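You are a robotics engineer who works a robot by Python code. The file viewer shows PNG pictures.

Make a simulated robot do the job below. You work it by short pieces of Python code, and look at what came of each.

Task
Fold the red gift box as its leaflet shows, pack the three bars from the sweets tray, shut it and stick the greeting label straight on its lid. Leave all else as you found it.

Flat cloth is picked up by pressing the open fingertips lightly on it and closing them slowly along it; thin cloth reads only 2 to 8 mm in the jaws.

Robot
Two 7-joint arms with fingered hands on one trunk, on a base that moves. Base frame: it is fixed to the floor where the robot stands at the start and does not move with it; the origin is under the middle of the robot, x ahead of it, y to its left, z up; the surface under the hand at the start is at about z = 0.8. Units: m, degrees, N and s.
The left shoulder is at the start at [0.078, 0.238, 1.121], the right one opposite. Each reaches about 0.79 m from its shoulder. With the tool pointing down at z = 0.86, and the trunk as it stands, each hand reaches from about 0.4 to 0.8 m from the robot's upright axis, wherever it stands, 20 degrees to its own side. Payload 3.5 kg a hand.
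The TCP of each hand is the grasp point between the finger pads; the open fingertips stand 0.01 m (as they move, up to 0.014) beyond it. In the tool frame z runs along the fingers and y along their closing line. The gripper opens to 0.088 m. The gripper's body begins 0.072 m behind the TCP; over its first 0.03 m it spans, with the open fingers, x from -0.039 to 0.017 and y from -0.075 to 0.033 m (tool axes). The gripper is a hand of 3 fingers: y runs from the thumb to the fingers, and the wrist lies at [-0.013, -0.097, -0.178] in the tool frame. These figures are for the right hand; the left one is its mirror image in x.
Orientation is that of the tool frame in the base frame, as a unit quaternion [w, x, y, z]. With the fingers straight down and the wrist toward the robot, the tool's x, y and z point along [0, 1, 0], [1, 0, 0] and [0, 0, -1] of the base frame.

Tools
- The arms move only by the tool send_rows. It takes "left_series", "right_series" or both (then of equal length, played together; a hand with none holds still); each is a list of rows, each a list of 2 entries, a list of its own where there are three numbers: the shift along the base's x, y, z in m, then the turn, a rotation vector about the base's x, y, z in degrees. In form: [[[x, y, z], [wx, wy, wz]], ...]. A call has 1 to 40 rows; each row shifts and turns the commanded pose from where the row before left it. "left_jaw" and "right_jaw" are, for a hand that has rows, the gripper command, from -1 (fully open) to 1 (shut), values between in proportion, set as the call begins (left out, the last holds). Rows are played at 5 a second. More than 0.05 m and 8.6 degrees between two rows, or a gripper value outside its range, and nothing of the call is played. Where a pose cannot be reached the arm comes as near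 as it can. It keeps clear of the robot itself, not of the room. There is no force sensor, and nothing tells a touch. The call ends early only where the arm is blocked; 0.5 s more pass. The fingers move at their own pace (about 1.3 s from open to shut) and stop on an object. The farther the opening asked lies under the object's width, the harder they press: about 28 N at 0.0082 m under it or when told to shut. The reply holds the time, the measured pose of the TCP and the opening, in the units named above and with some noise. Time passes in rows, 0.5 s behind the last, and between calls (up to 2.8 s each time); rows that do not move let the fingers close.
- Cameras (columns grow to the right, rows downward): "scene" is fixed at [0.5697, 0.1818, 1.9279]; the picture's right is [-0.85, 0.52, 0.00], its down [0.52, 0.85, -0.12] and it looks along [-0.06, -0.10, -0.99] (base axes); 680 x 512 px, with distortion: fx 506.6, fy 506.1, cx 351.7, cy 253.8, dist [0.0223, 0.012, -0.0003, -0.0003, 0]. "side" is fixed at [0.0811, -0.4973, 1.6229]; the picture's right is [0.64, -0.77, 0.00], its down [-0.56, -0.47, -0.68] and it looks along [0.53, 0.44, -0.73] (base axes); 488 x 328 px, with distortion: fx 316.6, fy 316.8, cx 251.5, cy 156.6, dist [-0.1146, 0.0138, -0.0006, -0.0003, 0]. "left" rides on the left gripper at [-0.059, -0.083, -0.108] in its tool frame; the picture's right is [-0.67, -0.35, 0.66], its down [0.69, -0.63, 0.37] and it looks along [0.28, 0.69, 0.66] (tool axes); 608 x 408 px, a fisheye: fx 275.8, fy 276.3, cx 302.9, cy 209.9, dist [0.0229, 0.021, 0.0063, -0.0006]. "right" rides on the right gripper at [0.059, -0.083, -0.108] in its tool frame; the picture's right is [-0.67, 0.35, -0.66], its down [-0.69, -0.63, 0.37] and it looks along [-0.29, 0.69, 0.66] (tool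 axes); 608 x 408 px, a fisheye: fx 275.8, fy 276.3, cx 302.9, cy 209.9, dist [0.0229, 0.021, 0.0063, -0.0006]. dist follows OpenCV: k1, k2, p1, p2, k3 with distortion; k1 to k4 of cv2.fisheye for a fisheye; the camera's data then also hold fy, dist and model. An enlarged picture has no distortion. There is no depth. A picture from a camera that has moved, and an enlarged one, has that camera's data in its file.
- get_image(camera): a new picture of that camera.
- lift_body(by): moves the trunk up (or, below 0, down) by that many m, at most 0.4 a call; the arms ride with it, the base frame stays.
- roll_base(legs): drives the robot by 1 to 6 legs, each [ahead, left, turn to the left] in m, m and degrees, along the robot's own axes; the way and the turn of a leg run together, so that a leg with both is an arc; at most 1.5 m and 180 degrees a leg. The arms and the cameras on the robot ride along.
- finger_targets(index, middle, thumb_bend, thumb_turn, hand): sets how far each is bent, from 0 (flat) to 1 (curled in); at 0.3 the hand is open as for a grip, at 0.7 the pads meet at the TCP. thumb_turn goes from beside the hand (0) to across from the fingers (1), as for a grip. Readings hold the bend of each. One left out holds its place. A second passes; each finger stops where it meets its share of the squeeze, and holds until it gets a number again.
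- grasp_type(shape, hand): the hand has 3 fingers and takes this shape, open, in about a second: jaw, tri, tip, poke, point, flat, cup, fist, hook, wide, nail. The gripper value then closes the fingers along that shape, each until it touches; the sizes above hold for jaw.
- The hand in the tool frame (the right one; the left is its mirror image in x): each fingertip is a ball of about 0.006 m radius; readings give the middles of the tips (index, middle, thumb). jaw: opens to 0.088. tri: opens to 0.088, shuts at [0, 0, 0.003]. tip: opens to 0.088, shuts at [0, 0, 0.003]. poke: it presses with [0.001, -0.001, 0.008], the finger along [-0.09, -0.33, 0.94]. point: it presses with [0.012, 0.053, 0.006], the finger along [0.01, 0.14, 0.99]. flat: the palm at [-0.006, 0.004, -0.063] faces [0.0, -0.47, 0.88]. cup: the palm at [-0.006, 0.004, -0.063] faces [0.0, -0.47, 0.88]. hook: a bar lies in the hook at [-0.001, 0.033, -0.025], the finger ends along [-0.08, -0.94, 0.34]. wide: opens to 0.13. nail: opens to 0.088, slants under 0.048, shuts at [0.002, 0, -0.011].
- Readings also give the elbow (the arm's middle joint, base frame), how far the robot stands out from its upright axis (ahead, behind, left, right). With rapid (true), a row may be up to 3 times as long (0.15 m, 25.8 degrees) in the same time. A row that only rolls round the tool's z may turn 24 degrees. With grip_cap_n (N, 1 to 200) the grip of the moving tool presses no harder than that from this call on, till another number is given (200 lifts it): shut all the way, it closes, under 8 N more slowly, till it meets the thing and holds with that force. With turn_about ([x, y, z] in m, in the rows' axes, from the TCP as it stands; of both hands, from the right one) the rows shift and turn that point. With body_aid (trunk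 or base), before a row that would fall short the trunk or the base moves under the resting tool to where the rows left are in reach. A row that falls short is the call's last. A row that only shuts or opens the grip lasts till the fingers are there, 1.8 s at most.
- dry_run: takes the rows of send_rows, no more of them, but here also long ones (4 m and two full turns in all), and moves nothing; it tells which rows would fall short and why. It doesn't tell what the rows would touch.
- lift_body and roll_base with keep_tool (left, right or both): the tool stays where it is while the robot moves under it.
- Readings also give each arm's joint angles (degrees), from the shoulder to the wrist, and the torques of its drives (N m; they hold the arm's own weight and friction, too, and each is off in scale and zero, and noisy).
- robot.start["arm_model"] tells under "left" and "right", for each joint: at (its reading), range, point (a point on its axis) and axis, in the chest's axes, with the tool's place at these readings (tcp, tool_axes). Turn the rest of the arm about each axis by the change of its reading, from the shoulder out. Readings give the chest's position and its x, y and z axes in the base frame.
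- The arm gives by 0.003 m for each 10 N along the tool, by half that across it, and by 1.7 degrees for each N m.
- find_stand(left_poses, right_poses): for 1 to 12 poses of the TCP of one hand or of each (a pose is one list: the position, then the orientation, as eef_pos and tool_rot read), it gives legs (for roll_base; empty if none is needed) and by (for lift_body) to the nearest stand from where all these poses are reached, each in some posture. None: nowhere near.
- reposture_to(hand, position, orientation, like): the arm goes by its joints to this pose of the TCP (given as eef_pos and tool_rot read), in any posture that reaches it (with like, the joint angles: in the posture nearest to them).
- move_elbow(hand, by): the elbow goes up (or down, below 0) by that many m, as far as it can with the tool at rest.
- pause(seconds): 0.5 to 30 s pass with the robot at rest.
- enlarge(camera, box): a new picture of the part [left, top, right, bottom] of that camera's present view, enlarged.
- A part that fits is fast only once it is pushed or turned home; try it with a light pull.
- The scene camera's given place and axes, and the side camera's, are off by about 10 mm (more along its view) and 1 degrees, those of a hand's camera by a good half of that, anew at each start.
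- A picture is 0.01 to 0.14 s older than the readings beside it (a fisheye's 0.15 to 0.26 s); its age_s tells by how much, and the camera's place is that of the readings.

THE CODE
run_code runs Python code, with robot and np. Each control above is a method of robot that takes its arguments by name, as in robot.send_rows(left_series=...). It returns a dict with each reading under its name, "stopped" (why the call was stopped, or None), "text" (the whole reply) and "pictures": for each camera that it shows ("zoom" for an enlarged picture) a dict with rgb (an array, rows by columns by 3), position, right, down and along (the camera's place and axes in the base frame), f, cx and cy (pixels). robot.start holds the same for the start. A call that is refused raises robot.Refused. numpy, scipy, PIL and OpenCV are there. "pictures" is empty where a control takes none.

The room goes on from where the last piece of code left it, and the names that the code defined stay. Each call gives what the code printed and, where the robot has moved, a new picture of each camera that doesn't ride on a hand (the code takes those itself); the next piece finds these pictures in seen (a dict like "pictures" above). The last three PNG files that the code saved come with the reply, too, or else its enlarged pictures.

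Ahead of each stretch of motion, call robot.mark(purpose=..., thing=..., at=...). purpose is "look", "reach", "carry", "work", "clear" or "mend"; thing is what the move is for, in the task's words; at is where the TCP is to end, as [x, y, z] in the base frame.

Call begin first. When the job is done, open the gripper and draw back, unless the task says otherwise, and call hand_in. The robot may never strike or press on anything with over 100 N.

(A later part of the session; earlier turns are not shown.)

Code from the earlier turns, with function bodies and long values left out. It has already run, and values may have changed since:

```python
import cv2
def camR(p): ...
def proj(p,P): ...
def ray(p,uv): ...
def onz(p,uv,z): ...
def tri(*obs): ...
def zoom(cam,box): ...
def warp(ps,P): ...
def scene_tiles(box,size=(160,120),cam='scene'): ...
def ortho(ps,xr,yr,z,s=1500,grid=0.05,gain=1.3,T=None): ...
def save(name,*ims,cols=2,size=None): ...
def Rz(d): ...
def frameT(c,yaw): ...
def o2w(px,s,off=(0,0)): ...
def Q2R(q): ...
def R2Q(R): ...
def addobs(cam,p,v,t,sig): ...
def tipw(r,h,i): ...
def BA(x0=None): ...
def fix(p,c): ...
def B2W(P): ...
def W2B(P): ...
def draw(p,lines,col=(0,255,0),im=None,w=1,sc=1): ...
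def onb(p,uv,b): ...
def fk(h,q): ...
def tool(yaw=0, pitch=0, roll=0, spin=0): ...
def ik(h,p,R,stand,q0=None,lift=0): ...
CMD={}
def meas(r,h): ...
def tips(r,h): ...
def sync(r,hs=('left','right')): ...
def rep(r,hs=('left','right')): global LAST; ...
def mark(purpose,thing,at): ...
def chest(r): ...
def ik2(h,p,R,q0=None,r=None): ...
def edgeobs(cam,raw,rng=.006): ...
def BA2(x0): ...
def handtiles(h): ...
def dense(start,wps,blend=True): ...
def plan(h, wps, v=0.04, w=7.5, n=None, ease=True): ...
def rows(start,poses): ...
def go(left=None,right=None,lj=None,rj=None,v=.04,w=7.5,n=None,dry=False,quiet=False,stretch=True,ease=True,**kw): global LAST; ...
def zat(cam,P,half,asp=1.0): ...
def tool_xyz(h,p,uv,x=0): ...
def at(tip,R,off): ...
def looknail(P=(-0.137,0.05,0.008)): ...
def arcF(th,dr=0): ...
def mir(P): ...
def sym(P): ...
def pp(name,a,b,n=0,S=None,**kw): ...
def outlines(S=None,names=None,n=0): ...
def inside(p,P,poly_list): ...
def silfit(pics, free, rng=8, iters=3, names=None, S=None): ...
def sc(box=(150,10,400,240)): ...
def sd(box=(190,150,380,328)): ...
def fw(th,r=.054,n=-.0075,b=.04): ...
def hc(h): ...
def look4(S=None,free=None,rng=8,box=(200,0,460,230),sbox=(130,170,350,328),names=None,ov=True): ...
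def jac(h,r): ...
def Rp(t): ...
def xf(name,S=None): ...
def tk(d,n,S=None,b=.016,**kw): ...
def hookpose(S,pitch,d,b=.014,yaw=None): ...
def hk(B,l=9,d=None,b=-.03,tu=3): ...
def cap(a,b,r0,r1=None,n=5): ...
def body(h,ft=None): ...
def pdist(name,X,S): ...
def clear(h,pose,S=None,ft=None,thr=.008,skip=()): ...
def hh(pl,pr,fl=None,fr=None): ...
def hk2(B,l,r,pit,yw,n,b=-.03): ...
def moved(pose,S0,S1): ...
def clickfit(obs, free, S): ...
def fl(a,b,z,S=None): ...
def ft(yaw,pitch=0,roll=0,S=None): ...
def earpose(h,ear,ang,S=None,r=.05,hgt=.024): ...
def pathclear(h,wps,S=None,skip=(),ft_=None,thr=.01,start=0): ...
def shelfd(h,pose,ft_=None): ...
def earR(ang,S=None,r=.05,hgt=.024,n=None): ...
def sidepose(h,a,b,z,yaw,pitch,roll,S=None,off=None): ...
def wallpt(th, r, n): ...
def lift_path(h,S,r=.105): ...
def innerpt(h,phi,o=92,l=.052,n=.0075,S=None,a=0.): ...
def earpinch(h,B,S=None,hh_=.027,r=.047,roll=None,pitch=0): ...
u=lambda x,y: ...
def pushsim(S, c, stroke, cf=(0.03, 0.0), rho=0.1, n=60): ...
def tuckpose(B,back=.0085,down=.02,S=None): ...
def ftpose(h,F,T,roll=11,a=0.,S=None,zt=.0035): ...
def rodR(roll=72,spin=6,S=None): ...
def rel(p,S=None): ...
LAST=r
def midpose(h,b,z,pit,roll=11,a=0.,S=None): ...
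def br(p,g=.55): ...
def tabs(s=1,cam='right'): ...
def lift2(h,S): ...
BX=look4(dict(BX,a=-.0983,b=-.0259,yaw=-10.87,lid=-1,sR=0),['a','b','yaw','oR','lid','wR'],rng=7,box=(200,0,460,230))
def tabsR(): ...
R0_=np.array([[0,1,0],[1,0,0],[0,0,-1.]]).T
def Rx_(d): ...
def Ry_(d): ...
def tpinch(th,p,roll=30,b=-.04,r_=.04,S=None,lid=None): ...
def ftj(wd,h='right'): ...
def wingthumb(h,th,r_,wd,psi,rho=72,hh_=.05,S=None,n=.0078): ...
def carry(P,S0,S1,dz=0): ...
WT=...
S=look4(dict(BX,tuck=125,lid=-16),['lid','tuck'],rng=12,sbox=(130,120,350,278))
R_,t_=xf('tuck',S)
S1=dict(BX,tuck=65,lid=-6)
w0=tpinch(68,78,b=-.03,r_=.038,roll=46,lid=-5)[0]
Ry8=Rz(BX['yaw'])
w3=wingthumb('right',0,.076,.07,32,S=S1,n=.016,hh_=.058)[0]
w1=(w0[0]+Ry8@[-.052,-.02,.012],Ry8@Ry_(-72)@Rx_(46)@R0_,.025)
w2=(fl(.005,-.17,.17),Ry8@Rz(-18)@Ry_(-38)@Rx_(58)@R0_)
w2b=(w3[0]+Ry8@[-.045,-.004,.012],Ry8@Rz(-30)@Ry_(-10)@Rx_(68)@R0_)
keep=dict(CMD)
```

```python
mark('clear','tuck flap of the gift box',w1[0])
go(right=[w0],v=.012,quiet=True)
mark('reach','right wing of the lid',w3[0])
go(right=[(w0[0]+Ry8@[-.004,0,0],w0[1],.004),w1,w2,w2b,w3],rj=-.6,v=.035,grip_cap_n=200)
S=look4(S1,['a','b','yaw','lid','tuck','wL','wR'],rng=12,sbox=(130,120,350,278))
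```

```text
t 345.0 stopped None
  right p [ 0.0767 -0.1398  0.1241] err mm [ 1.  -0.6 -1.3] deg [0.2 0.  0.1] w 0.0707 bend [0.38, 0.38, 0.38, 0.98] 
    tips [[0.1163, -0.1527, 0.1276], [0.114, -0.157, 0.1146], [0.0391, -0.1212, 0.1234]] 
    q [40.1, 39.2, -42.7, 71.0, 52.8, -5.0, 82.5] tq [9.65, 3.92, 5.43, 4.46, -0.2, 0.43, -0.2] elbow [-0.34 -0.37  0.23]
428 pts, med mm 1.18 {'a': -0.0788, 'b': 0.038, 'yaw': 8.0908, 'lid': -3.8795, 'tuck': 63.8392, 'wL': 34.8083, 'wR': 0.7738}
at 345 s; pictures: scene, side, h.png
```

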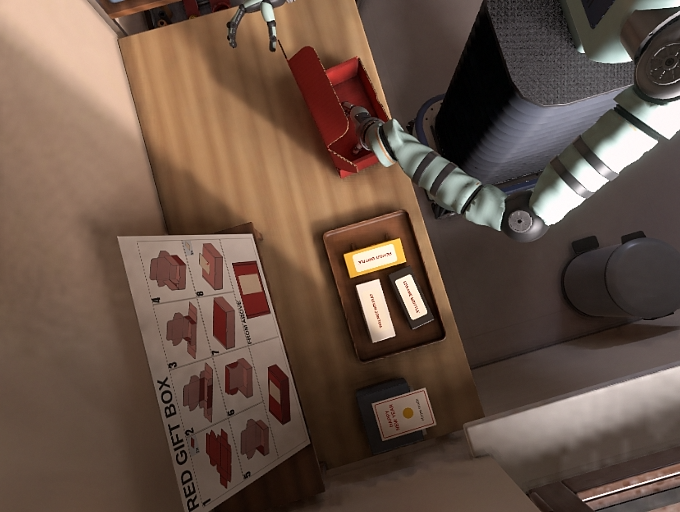

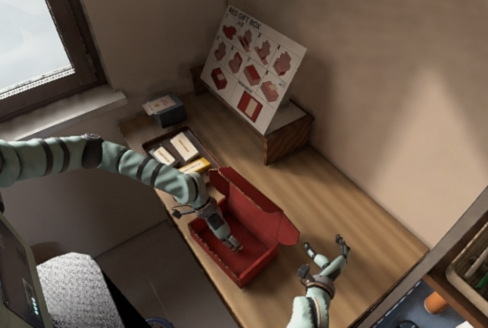

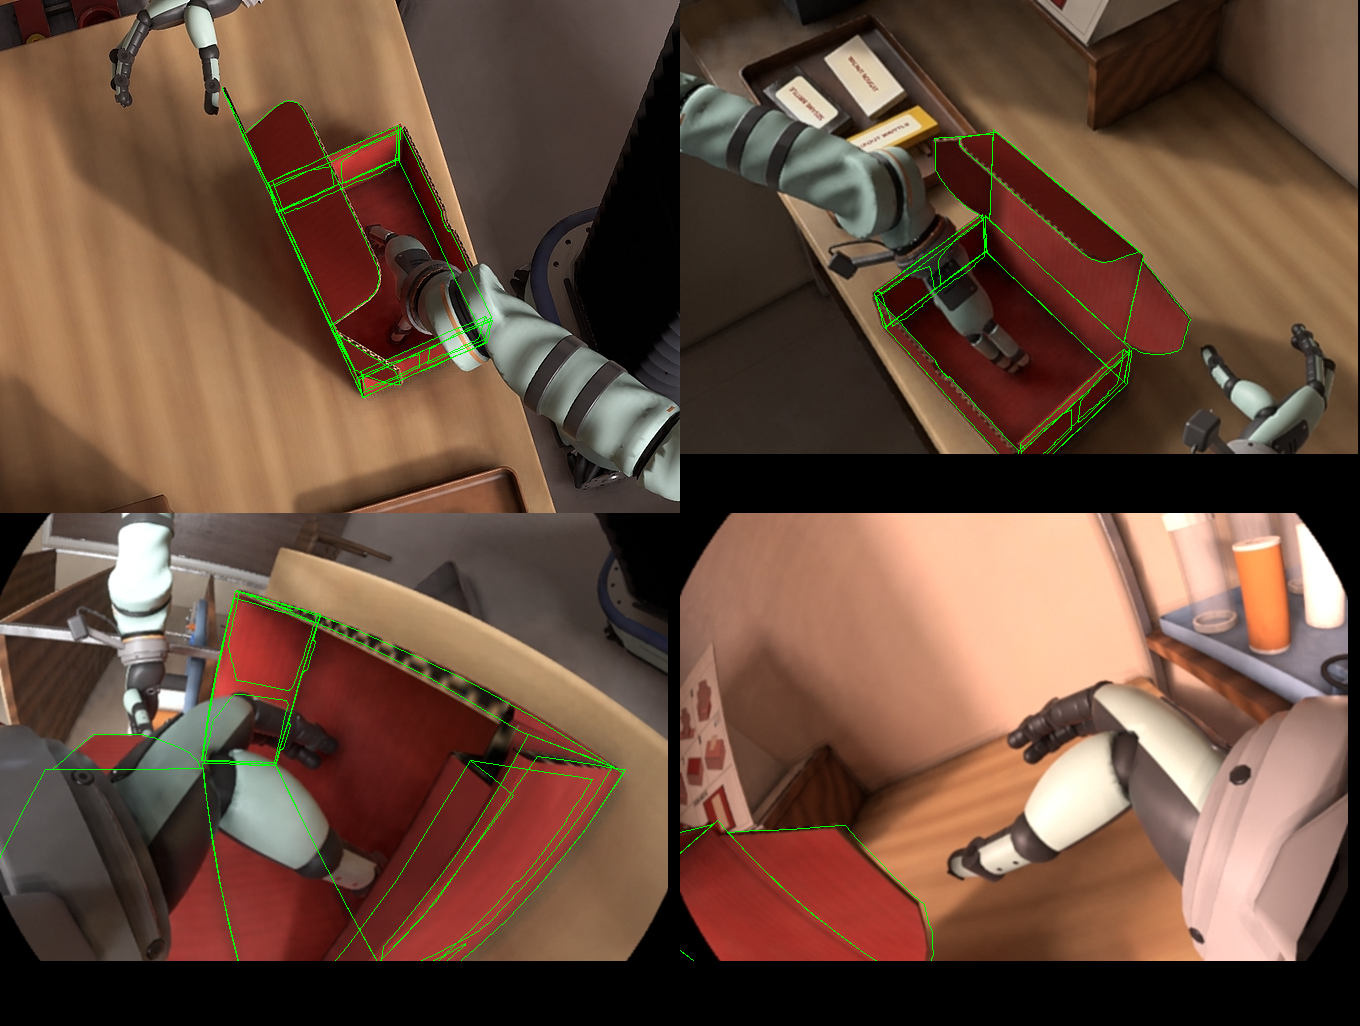

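```python
BX.update(a=-.079,b=.0378,yaw=8.1,lid=-4,tuck=64,wL=35,wR=0)
WW=[wingthumb('right',th,r_,.07,psi,S=dict(BX,lid=ld),hh_=.055,n=n_)[0] for th,r_,psi,ld,n_ in ((0,.048,30,-4,.013),(22,.046,26,-2,.008),(45,.045,21,0,.008),(70,.044,17,0,.008),(97,.043,13,0,.008))]
mark('work','right wing of the lid',WW[-1][0])
go(right=WW,v=.013,w=5)
S=look4(dict(BX,wR=97,lid=4),['lid','wR'],rng=12,sbox=(130,120,350,278))
R_,t_=xf('wR',S)
for p in tips(LAST,'right'): print(np.round(R_.T@(p-t_)-[.1368,-.0976,0],4))
```

```text
t 347.7 stopped None
  right p [ 0.0049 -0.0628  0.1255] err mm [ 0.6  0.  -0.9] deg [0.6 0.1 0.2] w 0.073 bend [0.38, 0.38, 0.36, 0.97] 
    tips [[0.0465, -0.0621, 0.129], [0.0458, -0.0667, 0.1159], [-0.0399, -0.0572, 0.1261]] 
    q [53.9, 48.3, -74.0, 79.8, 54.4, 12.1, 88.1] tq [10.13, 2.62, 5.99, 3.38, -0.09, 0.44, -0.18] elbow [-0.31 -0.39  0.29]
544 pts, med mm 1.2 {'lid': 4.5693, 'wR': 95.9534}
[ 0.0575  0.0441 -0.0145]
[ 0.0445  0.0425 -0.0192]
[ 0.0588 -0.0422 -0.0064]
at 348 s; pictures: scene, side, h.png
```

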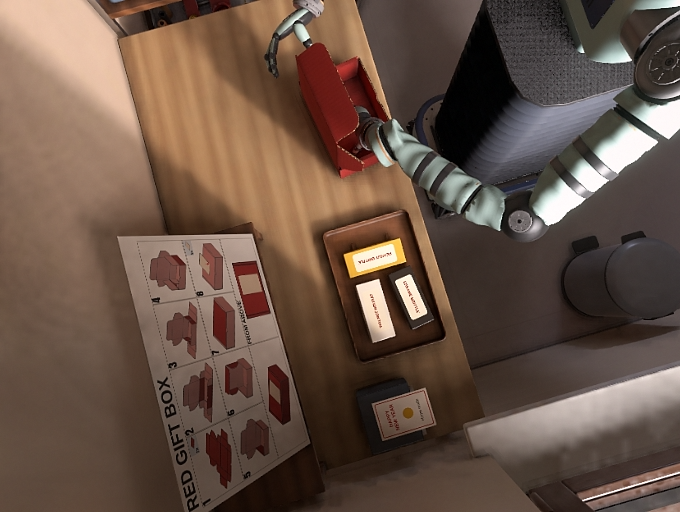

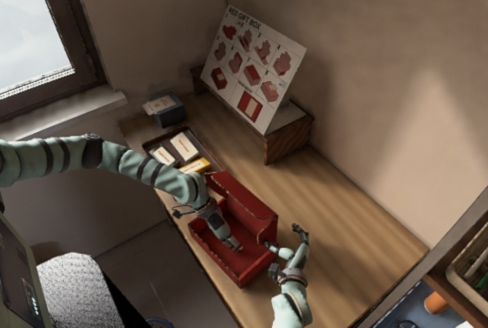

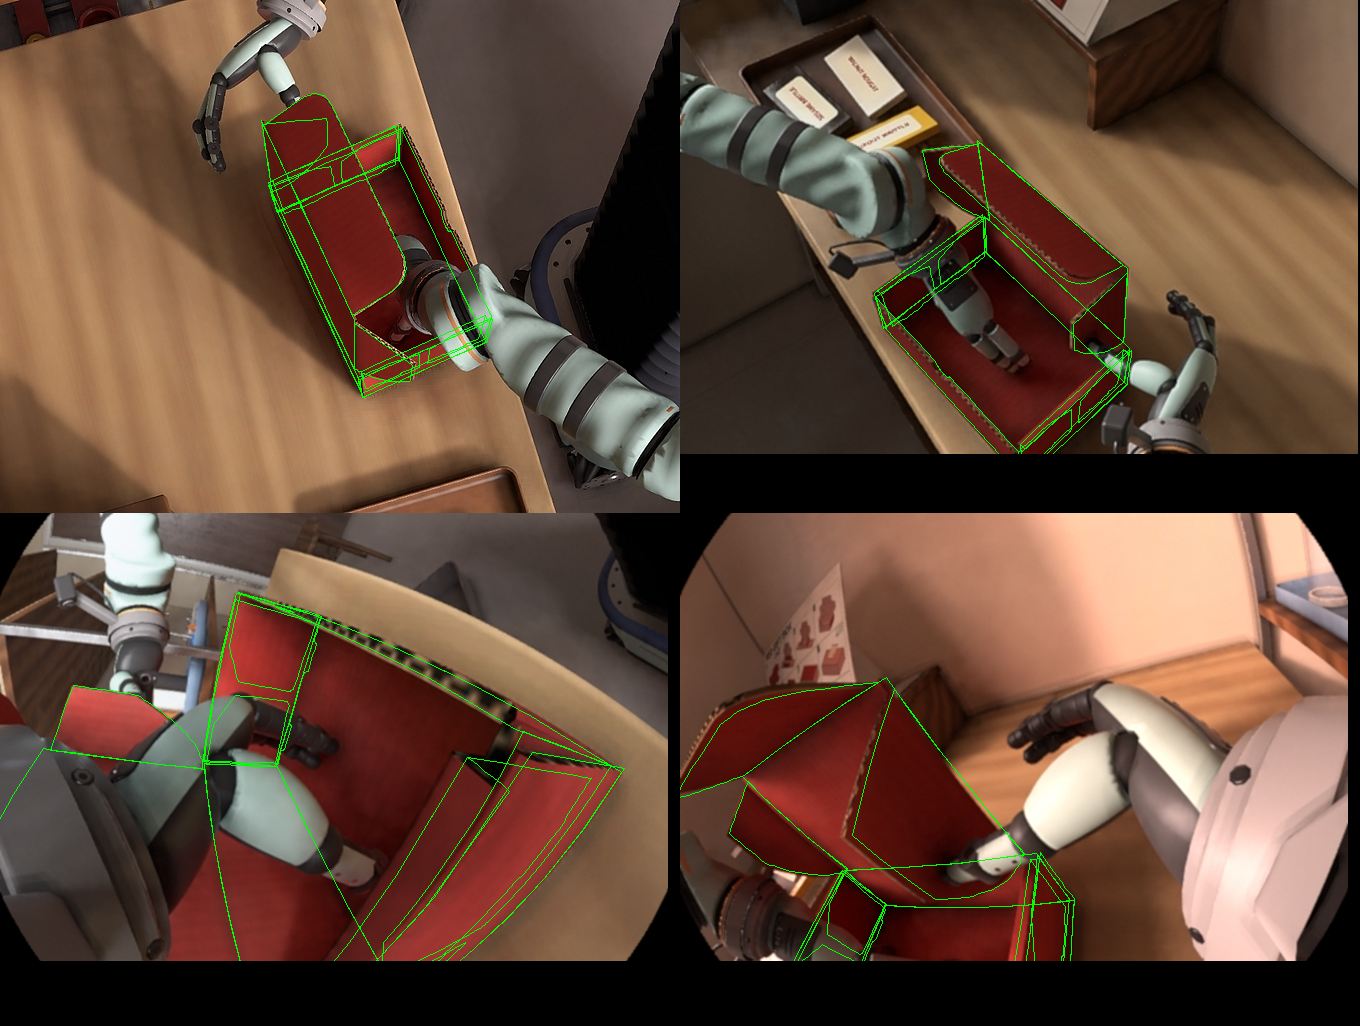

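```python
S0=dict(BX,lid=1)
go(right=[wingthumb('right',127,.043,.038,9,S=S0,hh_=.055,n=.007)[0]],rj=.14,n=3,quiet=True)
go(right=[wingthumb('right',152,.043,.022,4,S=S0,hh_=.055,n=.007)[0],wingthumb('right',173,.043,.007,0,S=S0,hh_=.055,n=.0065)[0]],rj=1,n=4,grip_cap_n=25)
S=look4(dict(BX,wR=172,lid=1),['a','b','yaw','lid','tuck','wL'],rng=10,sbox=(130,120,350,278))
R_,t_=xf('lid',S)
for p in tips(LAST,'right'): print(np.round(R_.T@(p-t_)-[.1368,-.0976,0],4))
```

```text
t 350.1 stopped None
  right p [-0.0008 -0.0105  0.1241] err mm [ 1.5 -1.  -1.1] deg [0.4 0.4 0.3] w 0.0222 bend [0.62, 0.61, 0.61, 1.0] 
    tips [[0.0139, -0.0036, 0.1279], [0.0153, -0.0087, 0.1142], [-0.0151, -0.0107, 0.1237]] 
    q [69.6, 41.0, -96.6, 68.7, 42.1, 29.9, 102.6] tq [12.54, 3.4, 5.98, 1.15, 0.19, 0.47, -0.16] elbow [-0.26 -0.33  0.33]
494 pts, med mm 0.93 {'a': -0.0793, 'b': 0.0385, 'yaw': 8.0942, 'lid': -4.0749, 'tuck': 59.8342, 'wL': 36.4207}
[ 0.0597  0.0428 -0.0096]
[ 0.0462  0.0376 -0.0116]
[0.0525 0.0398 0.0196]
at 350 s; pictures: scene, side, h.png
```

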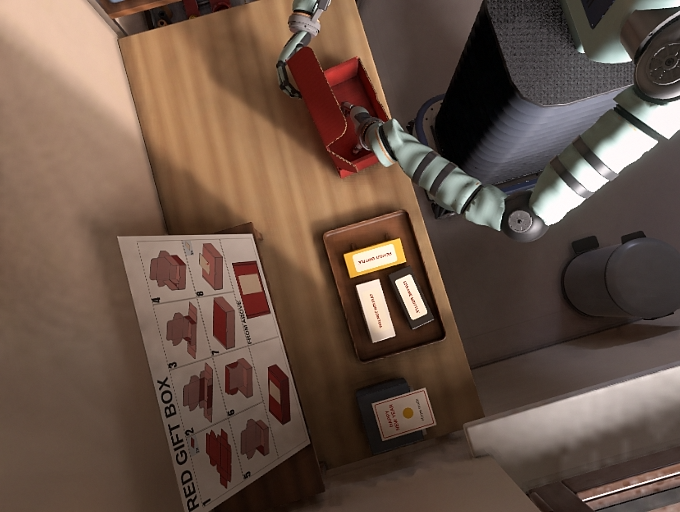

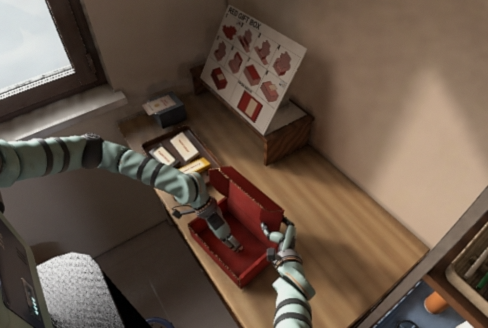

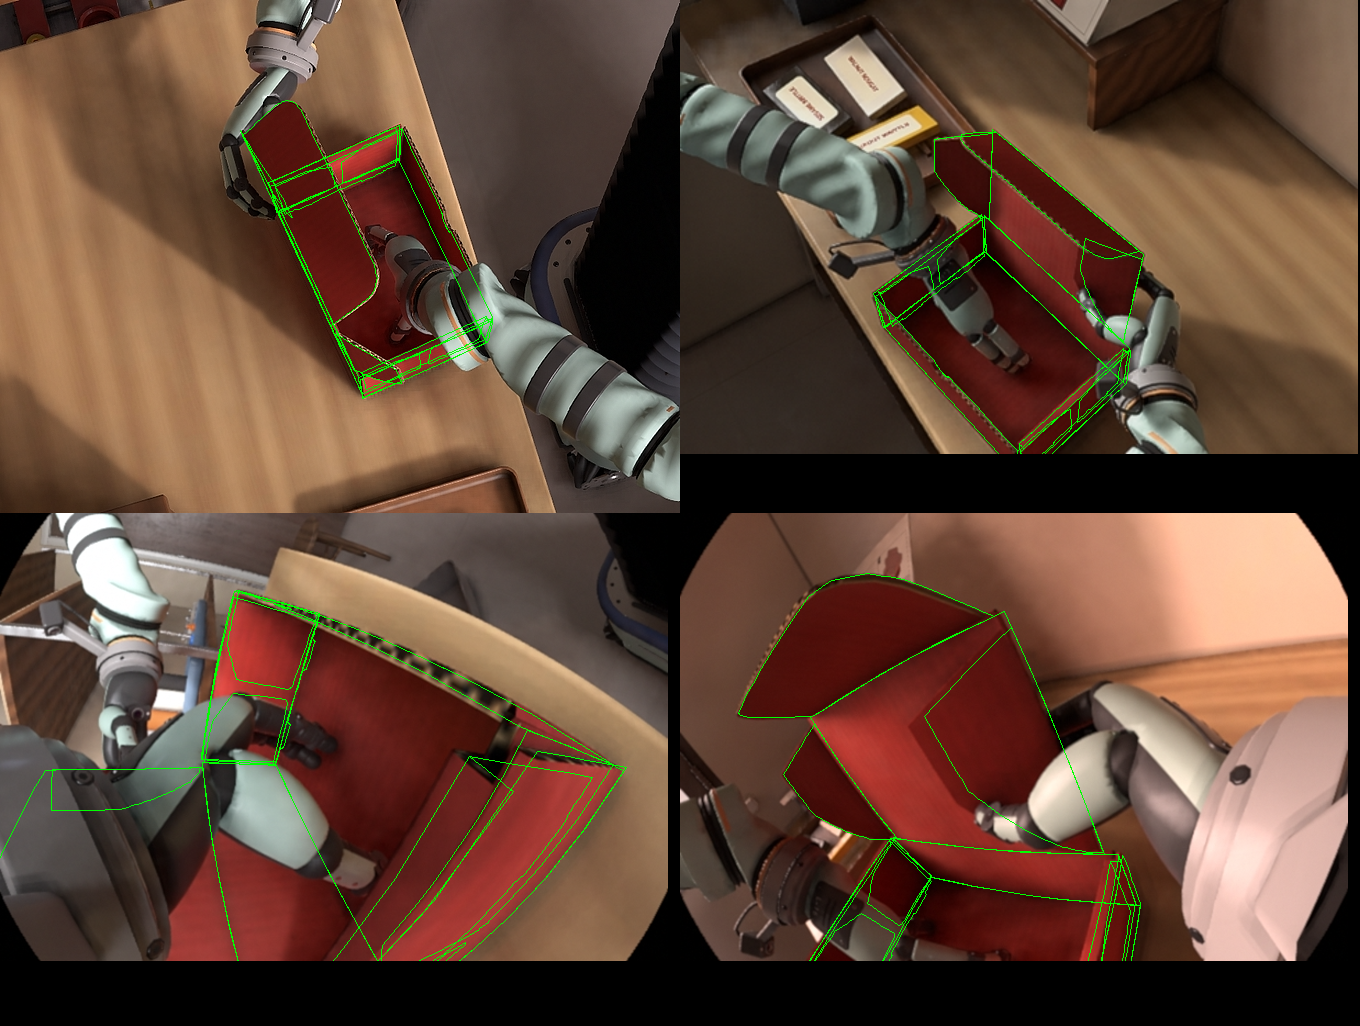

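```python
BX.update(a=-.0792,b=.0382,yaw=8.1,lid=-2,tuck=62,wL=36,wR=172)
Ry8=Rz(BX['yaw'])
l3=wingthumb('left',36,.05,.07,12,n=.022,hh_=.055)[0]
l0=(CMD['left'][0]+Ry8@[-.003,0,.04],CMD['left'][1],.02)
l1=(fl(-.012,.045,.105),tool(-80,0,26))
l2=(fl(-.01,.15,.135),Ry8@Rz(-20)@Ry_(-20)@Rx_(-30)@R0_)
l2b=(l3[0]+Ry8@[-.035,.022,.005],Ry8@Rz(8)@Ry_(-5)@Rx_(-62)@R0_)
WL=[l0,l1,l2,l2b,l3]
pathclear('left',WL,ft_=ftj(.07,'left'),thr=.02,start=2)
go(left=WL,dry=True,v=.04)
print([ik2('left',*w_[:2])[0] for w_ in WL])
```

```text
left 50 steps: thumb-floor:15@2 thumb-table:18@2 f0-floor:12@2 f0-table:15@2 f1-floor:18@2 thumb-sL:18@9 thumb-iL:18@9 f1-wL:-4@34 f0-wL:-7@35 thumb-wL:11@47
23 rows: every row is in reach
[array([ 51.,  37., -62.,  89.,  78., -48., -31.]), array([ 46.,  42., -53., 108.,  62., -62.,  -4.]), array([ 10.,  37., -14., 116.,  65., -52.,  34.]), array([ 38.,  66., -61.,  99., 132.,  11.,   1.]), array([ 33.,  53., -48.,  88., 128.,   3.,  10.])]
at 351 s; pictures: scene, side
```

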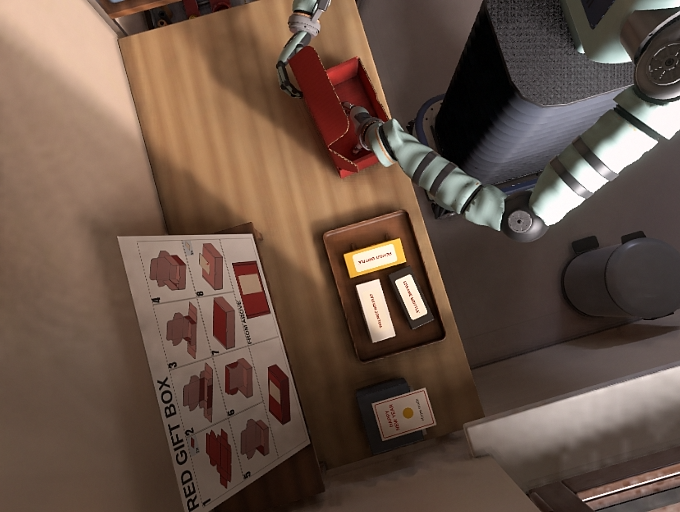

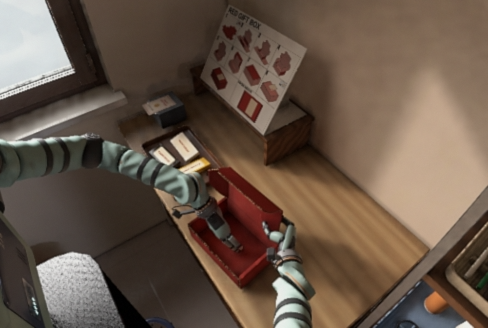

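```python
l2=(fl(-.028,.178,.135),Ry8@Rz(-20)@Ry_(-20)@Rx_(-30)@R0_)
l2b=(l3[0]+Ry8@[-.035,.026,.005],Ry8@Rz(8)@Ry_(-5)@Rx_(-62)@R0_)
WL=[l0,l1,l2,l2b,l3]
pathclear('left',WL,ft_=ftj(.07,'left'),thr=.02,start=2)
mark('reach','left wing of the lid',l3[0])
go(left=WL,right=[(CMD['right'][0]+[0,0,-.004],CMD['right'][1])],lj=-.6,v=.04,w=8,stretch=False)
S=look4(BX,['a','b','yaw','lid','tuck','wL','wR'],rng=10,sbox=(130,120,350,278))
```

```text
left 52 steps: thumb-floor:15@2 thumb-table:18@2 f0-floor:12@2 f0-table:15@2 f1-floor:18@2 thumb-sL:18@9 thumb-iL:18@9 f1-wL:17@29 f0-wL:16@37 thumb-wL:12@50
t 355.6 stopped None
  left p [-0.0012  0.2112  0.1252] err mm [-0.7 -1.2 -0.5] deg [-0.1 -0.1  0. ] w 0.0696 bend [0.38, 0.38, 0.39, 0.99] 
    tips [[0.0387, 0.2215, 0.1287], [0.0378, 0.2253, 0.1141], [-0.0378, 0.1951, 0.1242]] 
    q [20.4, 38.3, -21.6, 89.2, 78.4, -20.1, 50.8] tq [8.94, 7.01, 4.09, 4.14, 0.03, 0.59, 0.05] elbow [-0.42  0.43  0.19]
  right p [ 0.0001 -0.0105  0.1214] err mm [ 2.4 -1.1  0.2] deg [0.5 0.3 0.1] w 0.0086 bend [0.69, 0.68, 0.67, 1.0] 
    tips [[0.0082, -0.0073, 0.1247], [0.0097, -0.0091, 0.1138], [-0.0058, -0.0103, 0.1223]] 
    q [69.3, 40.8, -96.3, 68.5, 42.2, 29.9, 102.2] tq [8.98, 1.62, 3.1, 1.34, -0.58, -0.38, -0.34] elbow [-0.25 -0.34  0.33]
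541 pts, med mm 0.87 {'a': -0.0794, 'b': 0.0391, 'yaw': 8.181, 'lid': -3.9835, 'tuck': 60.5329, 'wL': 35.7434, 'wR': 181.3078}
at 356 s; pictures: scene, side, h.png
```

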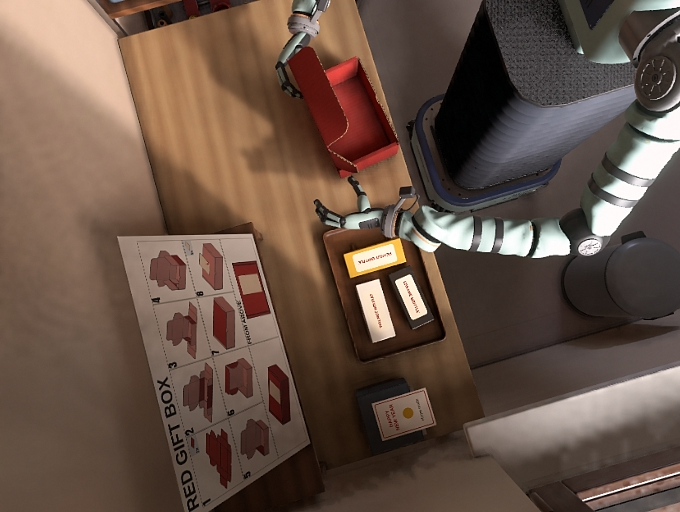

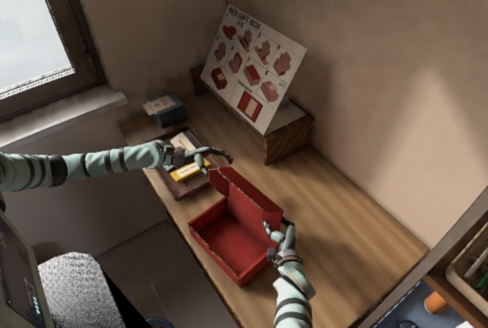

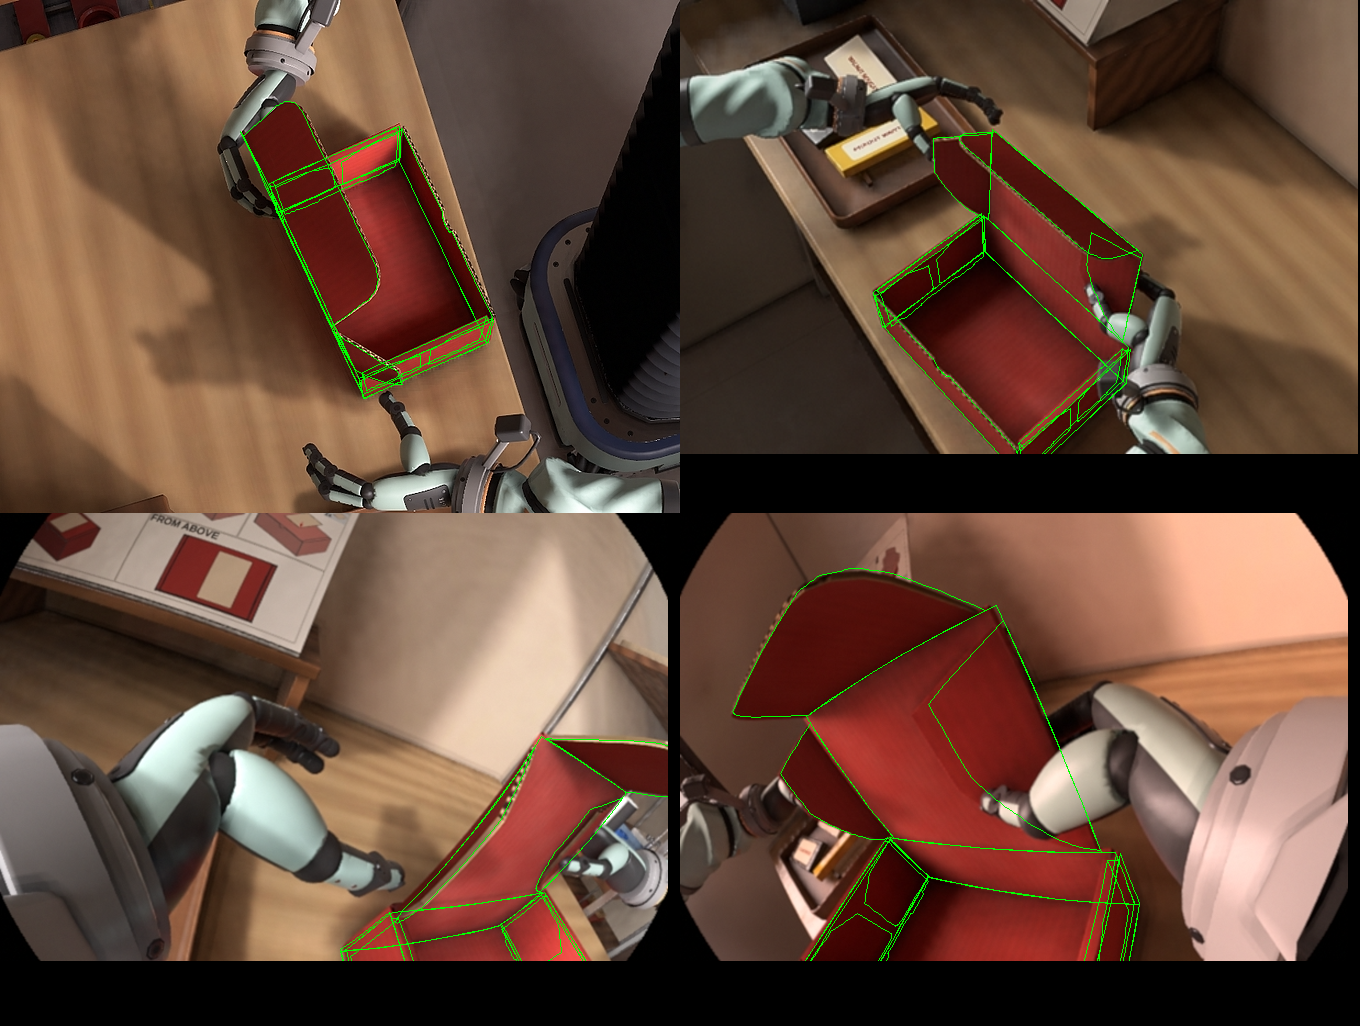

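```python
LEAF=robot.enlarge(camera='left',box=[125,5,275,120])['pictures']['zoom']
BX.update(a=-.0793,b=.0388,yaw=8.15,lid=-3,tuck=61,wL=36,wR=175)
WW=[wingthumb('left',th,r_,.07,psi,hh_=.055,n=n_)[0] for th,r_,psi,n_ in ((40,.048,12,.008),(58,.044,12,.008),(78,.042,11,.008),(98,.043,10,.008))]
mark('work','left wing of the lid',WW[-1][0])
go(left=WW,right=[(CMD['right'][0]+[0,0,-.004],CMD['right'][1])],v=.013,w=5,stretch=False)
S=look4(dict(BX,wL=97),['a','b','yaw','lid','wL'],rng=12,sbox=(130,120,350,278))
R_,t_=xf('wL',S)
for p in tips(LAST,'left'): print(np.round(R_.T@(p-t_)-[.1368,.0976,0],4))
save('raw.png',LEAF)
```

```text
t 357.3 stopped None
  left p [-0.0247  0.1582  0.1308] err mm [-1.1  1.8  2.3] deg [ 0.1 -0.1  0.2] w 0.0716 bend [0.38, 0.38, 0.37, 0.98] 
    tips [[0.0155, 0.1673, 0.1343], [0.0147, 0.1711, 0.1198], [-0.0645, 0.142, 0.1303]] 
    q [17.3, 29.4, -18.4, 96.0, 61.3, -27.6, 63.0] tq [9.04, 3.25, 2.91, 4.61, 0.13, 0.47, -0.03] elbow [-0.44  0.39  0.16]
  right p [ 0.     -0.0103  0.121 ] err mm [ 2.3 -0.8  3.8] deg [0.6 0.2 0.2] w 0.0093 bend [0.7, 0.69, 0.67, 1.0] 
    tips [[0.0087, -0.0061, 0.1218], [0.009, -0.0089, 0.113], [-0.0059, -0.01, 0.1219]] 
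    q [69.2, 40.4, -96.4, 67.7, 41.9, 30.6, 102.3] tq [5.1, 0.87, -0.39, 1.43, -1.21, -2.03, -0.56] elbow [-0.26 -0.33  0.33]
518 pts, med mm 1.19 {'a': -0.0797, 'b': 0.0399, 'yaw': 8.3293, 'lid': -3.7447, 'wL': 99.996}
[ 0.0685 -0.0374 -0.0082]
[ 0.054  -0.0393 -0.0119]
[ 0.0567  0.0458 -0.0092]
at 357 s; pictures: scene, side, h.png, raw.png
```

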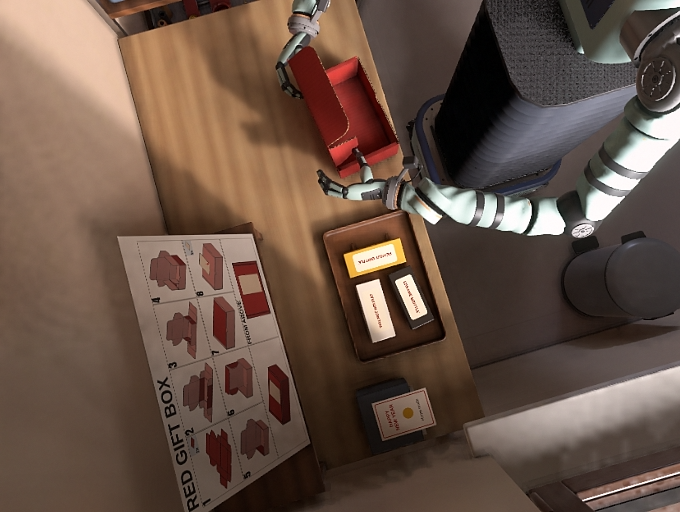

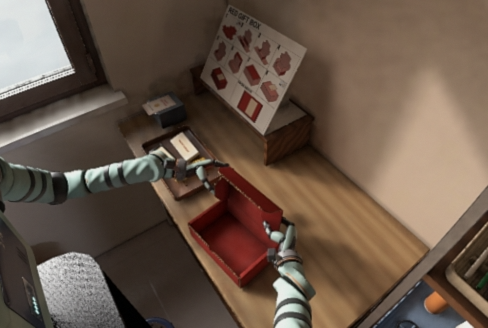

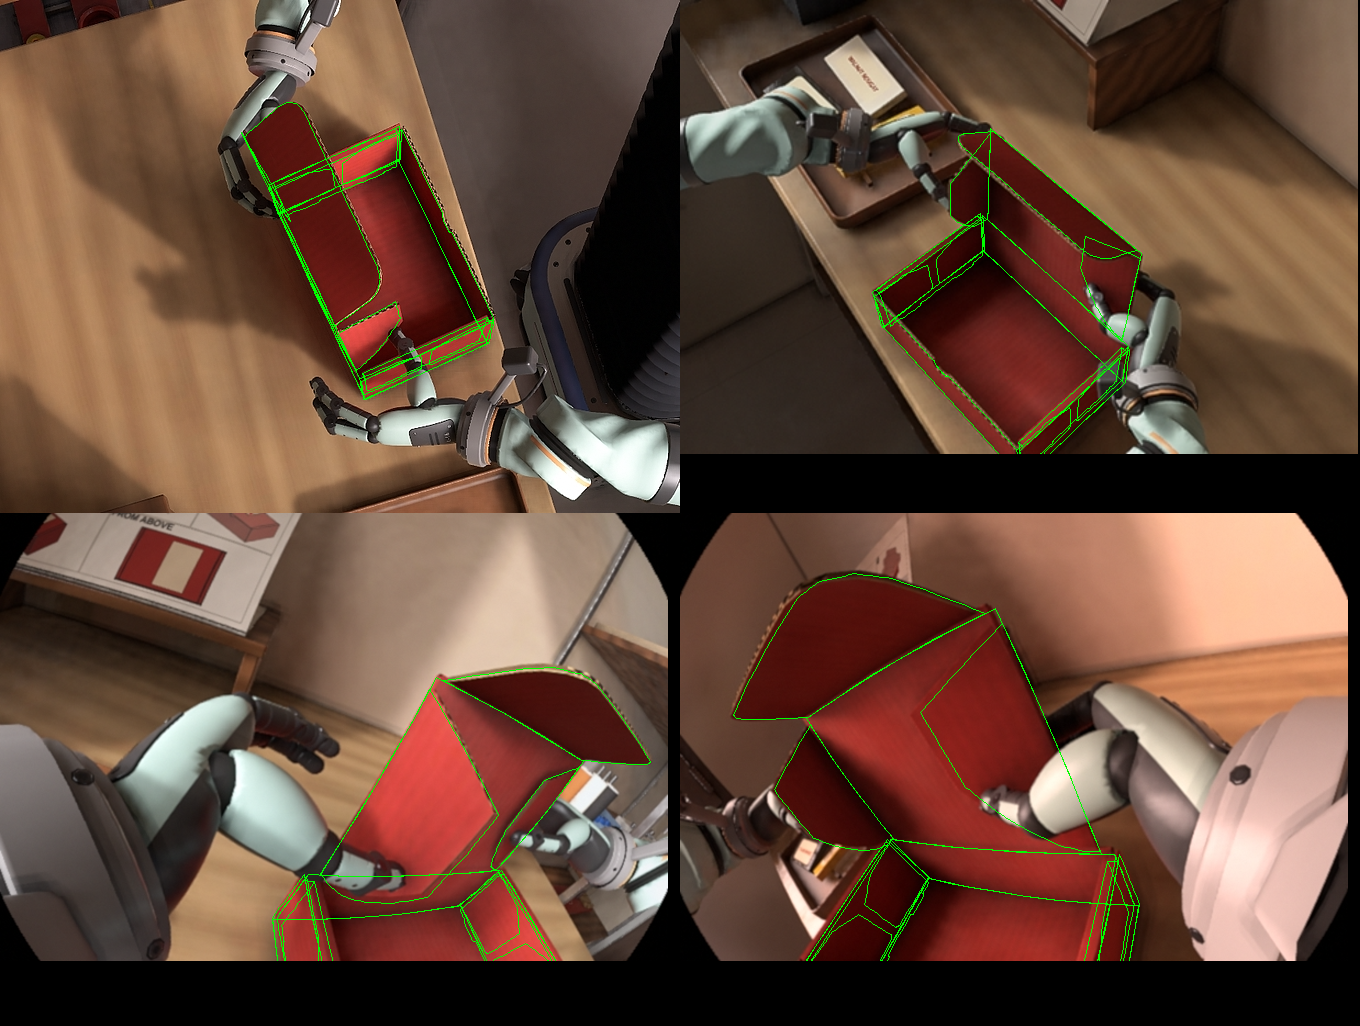

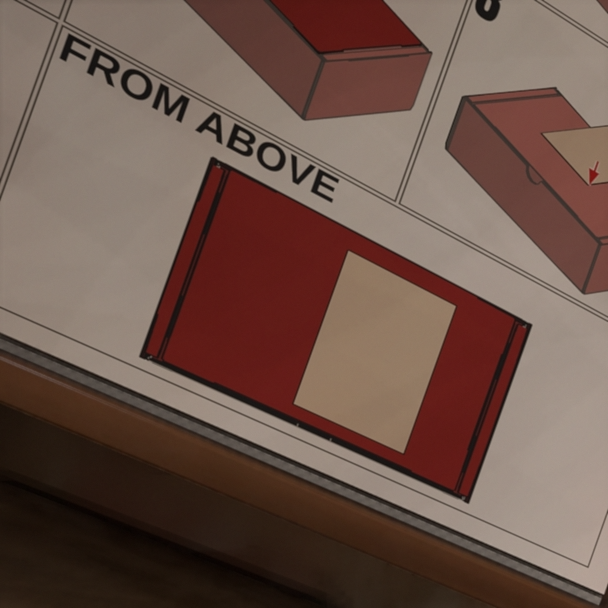

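```python
go(left=[wingthumb('left',127,.043,.038,6,hh_=.055,n=.007)[0]],lj=.14,n=3,quiet=True)
go(left=[wingthumb('left',152,.043,.022,2,hh_=.055,n=.007)[0],wingthumb('left',173,.043,.007,0,hh_=.055,n=.0065)[0]],lj=1,n=5,grip_cap_n=200)
S=look4(dict(BX,wL=174),['a','b','yaw','lid','tuck'],rng=10,sbox=(130,120,350,278))
H=cv2.getPerspectiveTransform(np.float32([[213,157],[532,324],[468,502],[140,356]]),np.float32([[.0703,.1101],[.0703,-.1101],[-.0703,-.1101],[-.0703,.1101]]))
lab=cv2.perspectiveTransform(np.float32([[[348,250],[456,305],[405,453],[294,404]]]),H)[0]; print(lab.round(4),lab.mean(0).round(4))
```

```text
t 359.9 stopped None
  left p [-0.0149  0.1067  0.1282] err mm [0.1 0.5 2.3] deg [-0.1 -0.1 -0. ] w 0.025 bend [0.53, 0.69, 0.54, 1.0] 
    tips [[0.0107, 0.1054, 0.132], [-0.009, 0.107, 0.1176], [-0.0397, 0.1002, 0.1278]] 
    q [27.3, 32.9, -30.2, 88.0, 81.3, -22.9, 47.5] tq [9.68, 3.38, 4.19, 4.13, 0.07, 0.25, 0.06] elbow [-0.39  0.4   0.19]
465 pts, med mm 1.03 {'a': -0.0819, 'b': 0.0364, 'yaw': 10.0877, 'lid': -4.2344, 'tuck': 61.5556}
[[ 0.0564  0.0184]
 [ 0.0568 -0.0576]
 [-0.0564 -0.0591]
 [-0.0572  0.0172]] [-0.0001 -0.0203]
at 360 s; pictures: scene, side, h.png
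```

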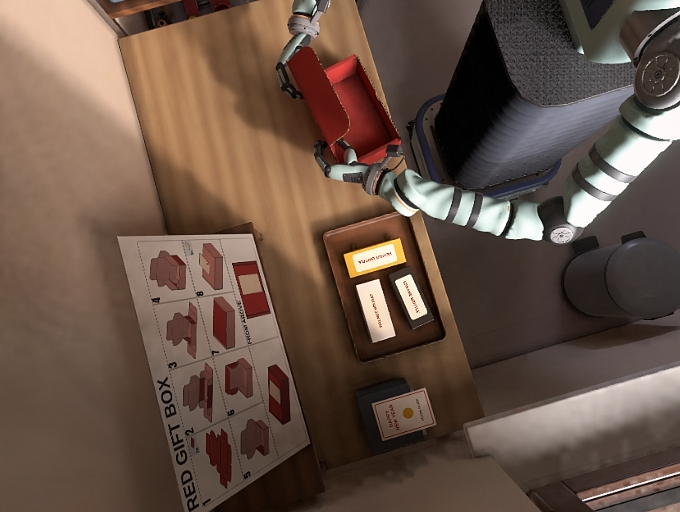

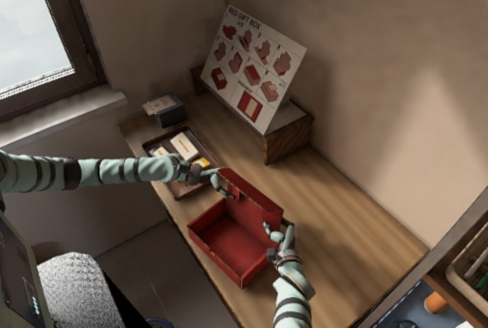

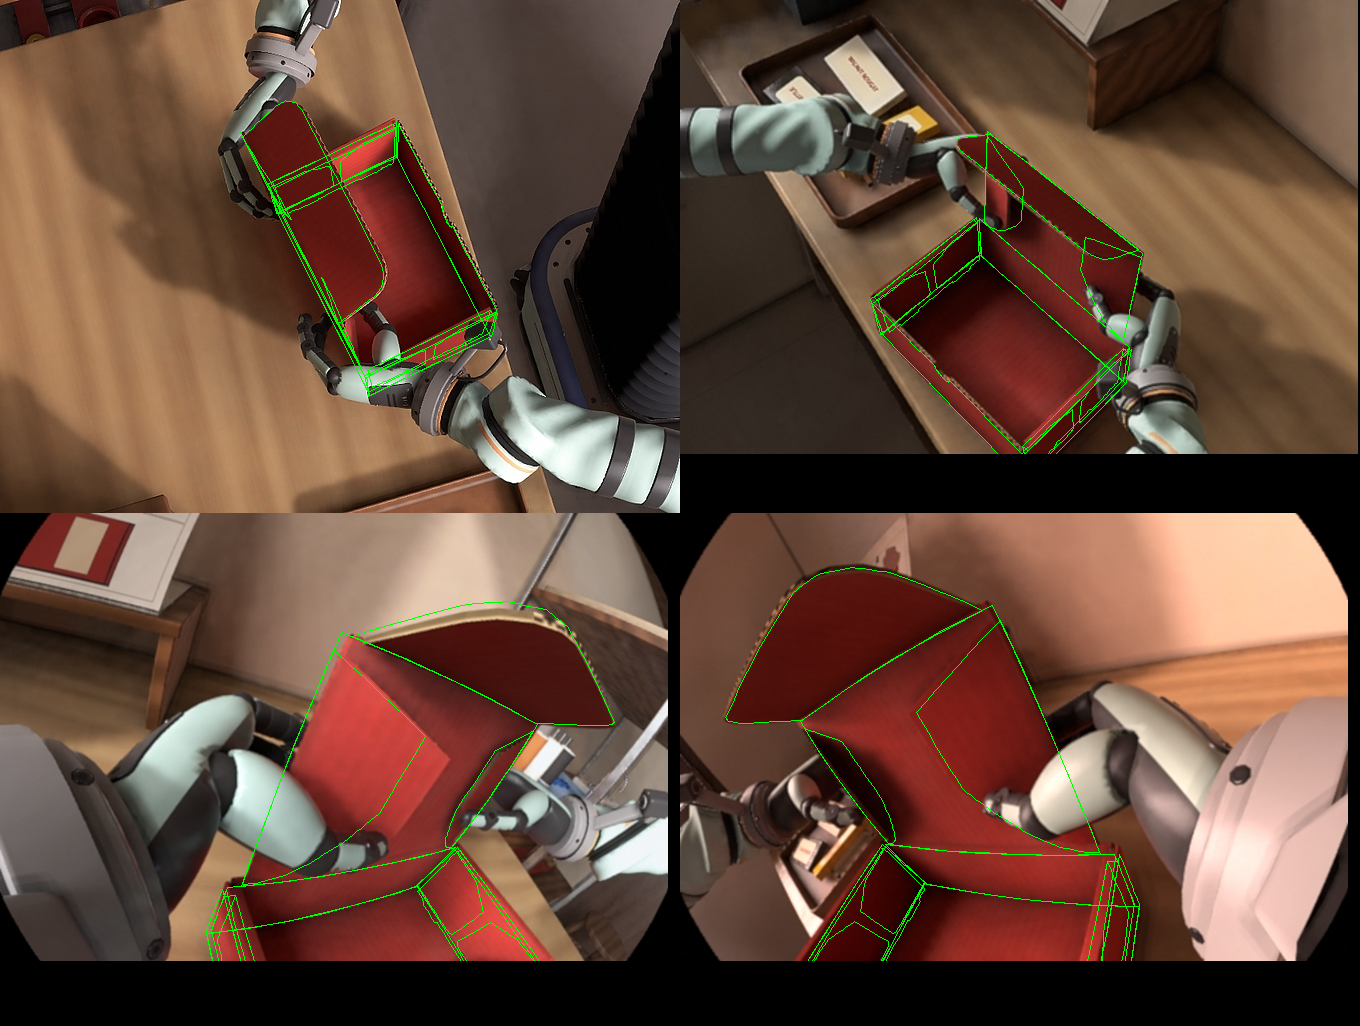

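```python
r=robot.pause(seconds=.5); rep(r); LAST=r
S=look4(dict(S,wL=160),['a','b','yaw','lid','tuck','wL'],rng=10,sbox=(130,120,350,278))
R_,t_=xf('lid',S)
for p in tips(LAST,'left'): print(np.round(R_.T@(p-t_)-[.1368,.0976,0],4))
```

```text
t 360.8 stopped None
  left p [-0.0146  0.1073  0.128 ] err mm [0.5 1.1 2.1] deg [-0.  -0.3  0.2] w 0.0071 bend [0.72, 0.7, 0.63, 1.0] 
    tips [[-0.0081, 0.1062, 0.1341], [-0.0114, 0.1066, 0.1177], [-0.0244, 0.104, 0.1284]] 
    q [27.3, 32.8, -30.2, 87.8, 81.5, -22.7, 47.1] tq [10.11, 3.34, 3.46, 4.78, 0.42, 0.2, 0.04] elbow [-0.39  0.4   0.19]
  right p [-0.     -0.0106  0.1183] err mm [ 2.3 -1.1  1.1] deg [0.6 0.2 0.3] w 0.0084 bend [0.7, 0.69, 0.67, 1.0] 
    tips [[0.0087, -0.0074, 0.1171], [0.0078, -0.0105, 0.1104], [-0.0057, -0.0107, 0.1176]] 
    q [69.1, 40.3, -96.5, 67.6, 41.8, 30.6, 102.2] tq [7.47, 0.83, 1.44, 1.0, -0.79, -1.09, -0.36] elbow [-0.26 -0.34  0.33]
506 pts, med mm 0.78 {'a': -0.0822, 'b': 0.0368, 'yaw': 10.039, 'lid': -5.1381, 'tuck': 62.4575, 'wL': 155.9728}
[ 0.0659 -0.0421 -0.0065]
[ 0.0492 -0.0412 -0.0053]
[ 0.0583 -0.0415  0.0092]
at 361 s; pictures: scene, side, h.png
```

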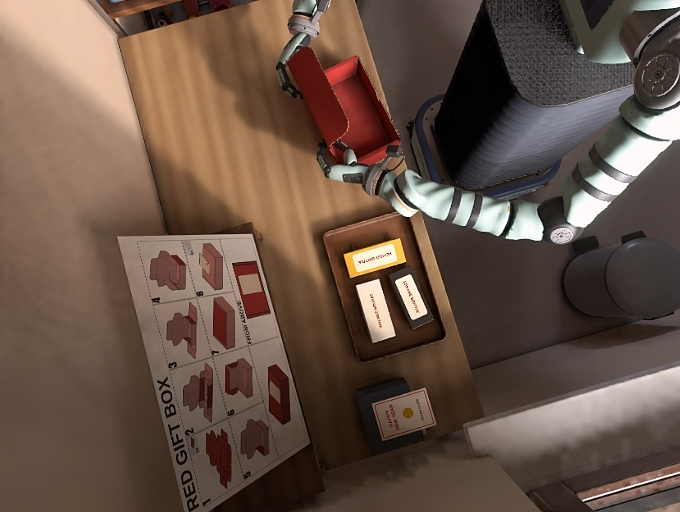

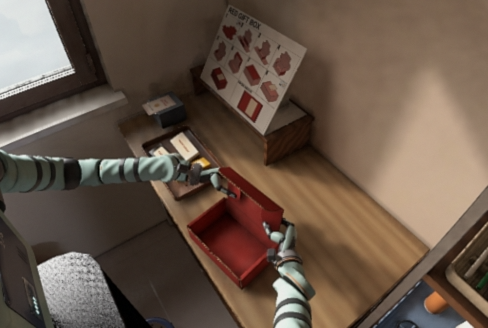

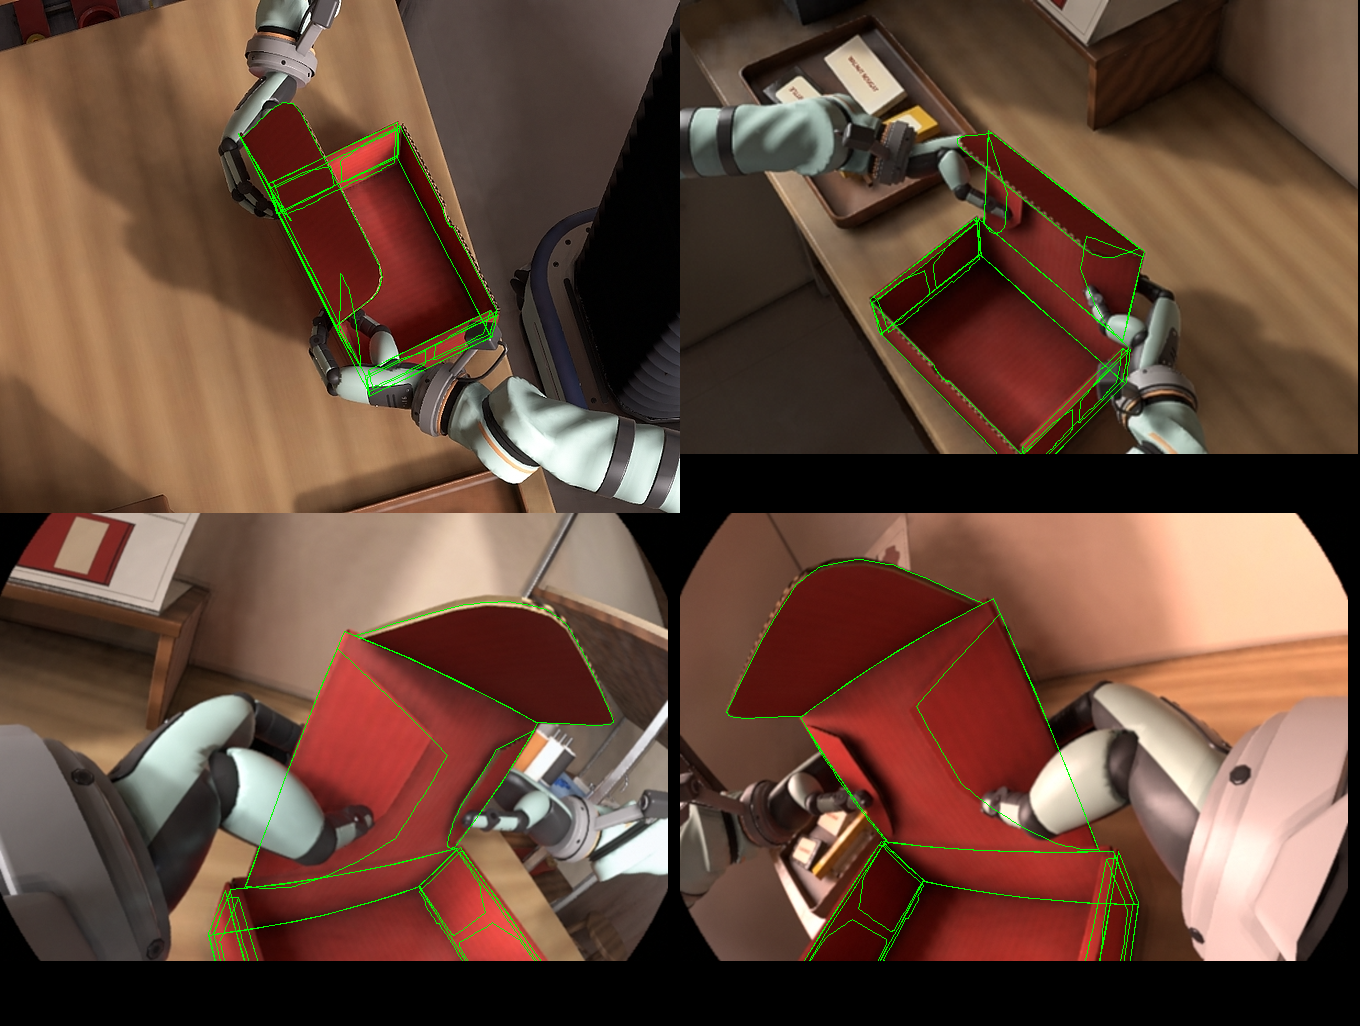

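```python
BX.update(a=-.0822,b=.0368,yaw=10.04,lid=-5,tuck=62,wL=175,wR=175)
ZB=sc((325,225,455,355)); ZS=sd((140,115,225,200)); ZL=sc((350,365,450,465)); ZL2=sd((135,80,195,140))
save('raw.png',ZB,ZS,cols=2); save('h.png',ZL,ZL2,cols=2)
print(ZB['rgb'].shape,ZS['rgb'].shape)
```

```text
(513, 680, 3) (327, 488, 3)
at 361 s; pictures: raw.png, h.png
```

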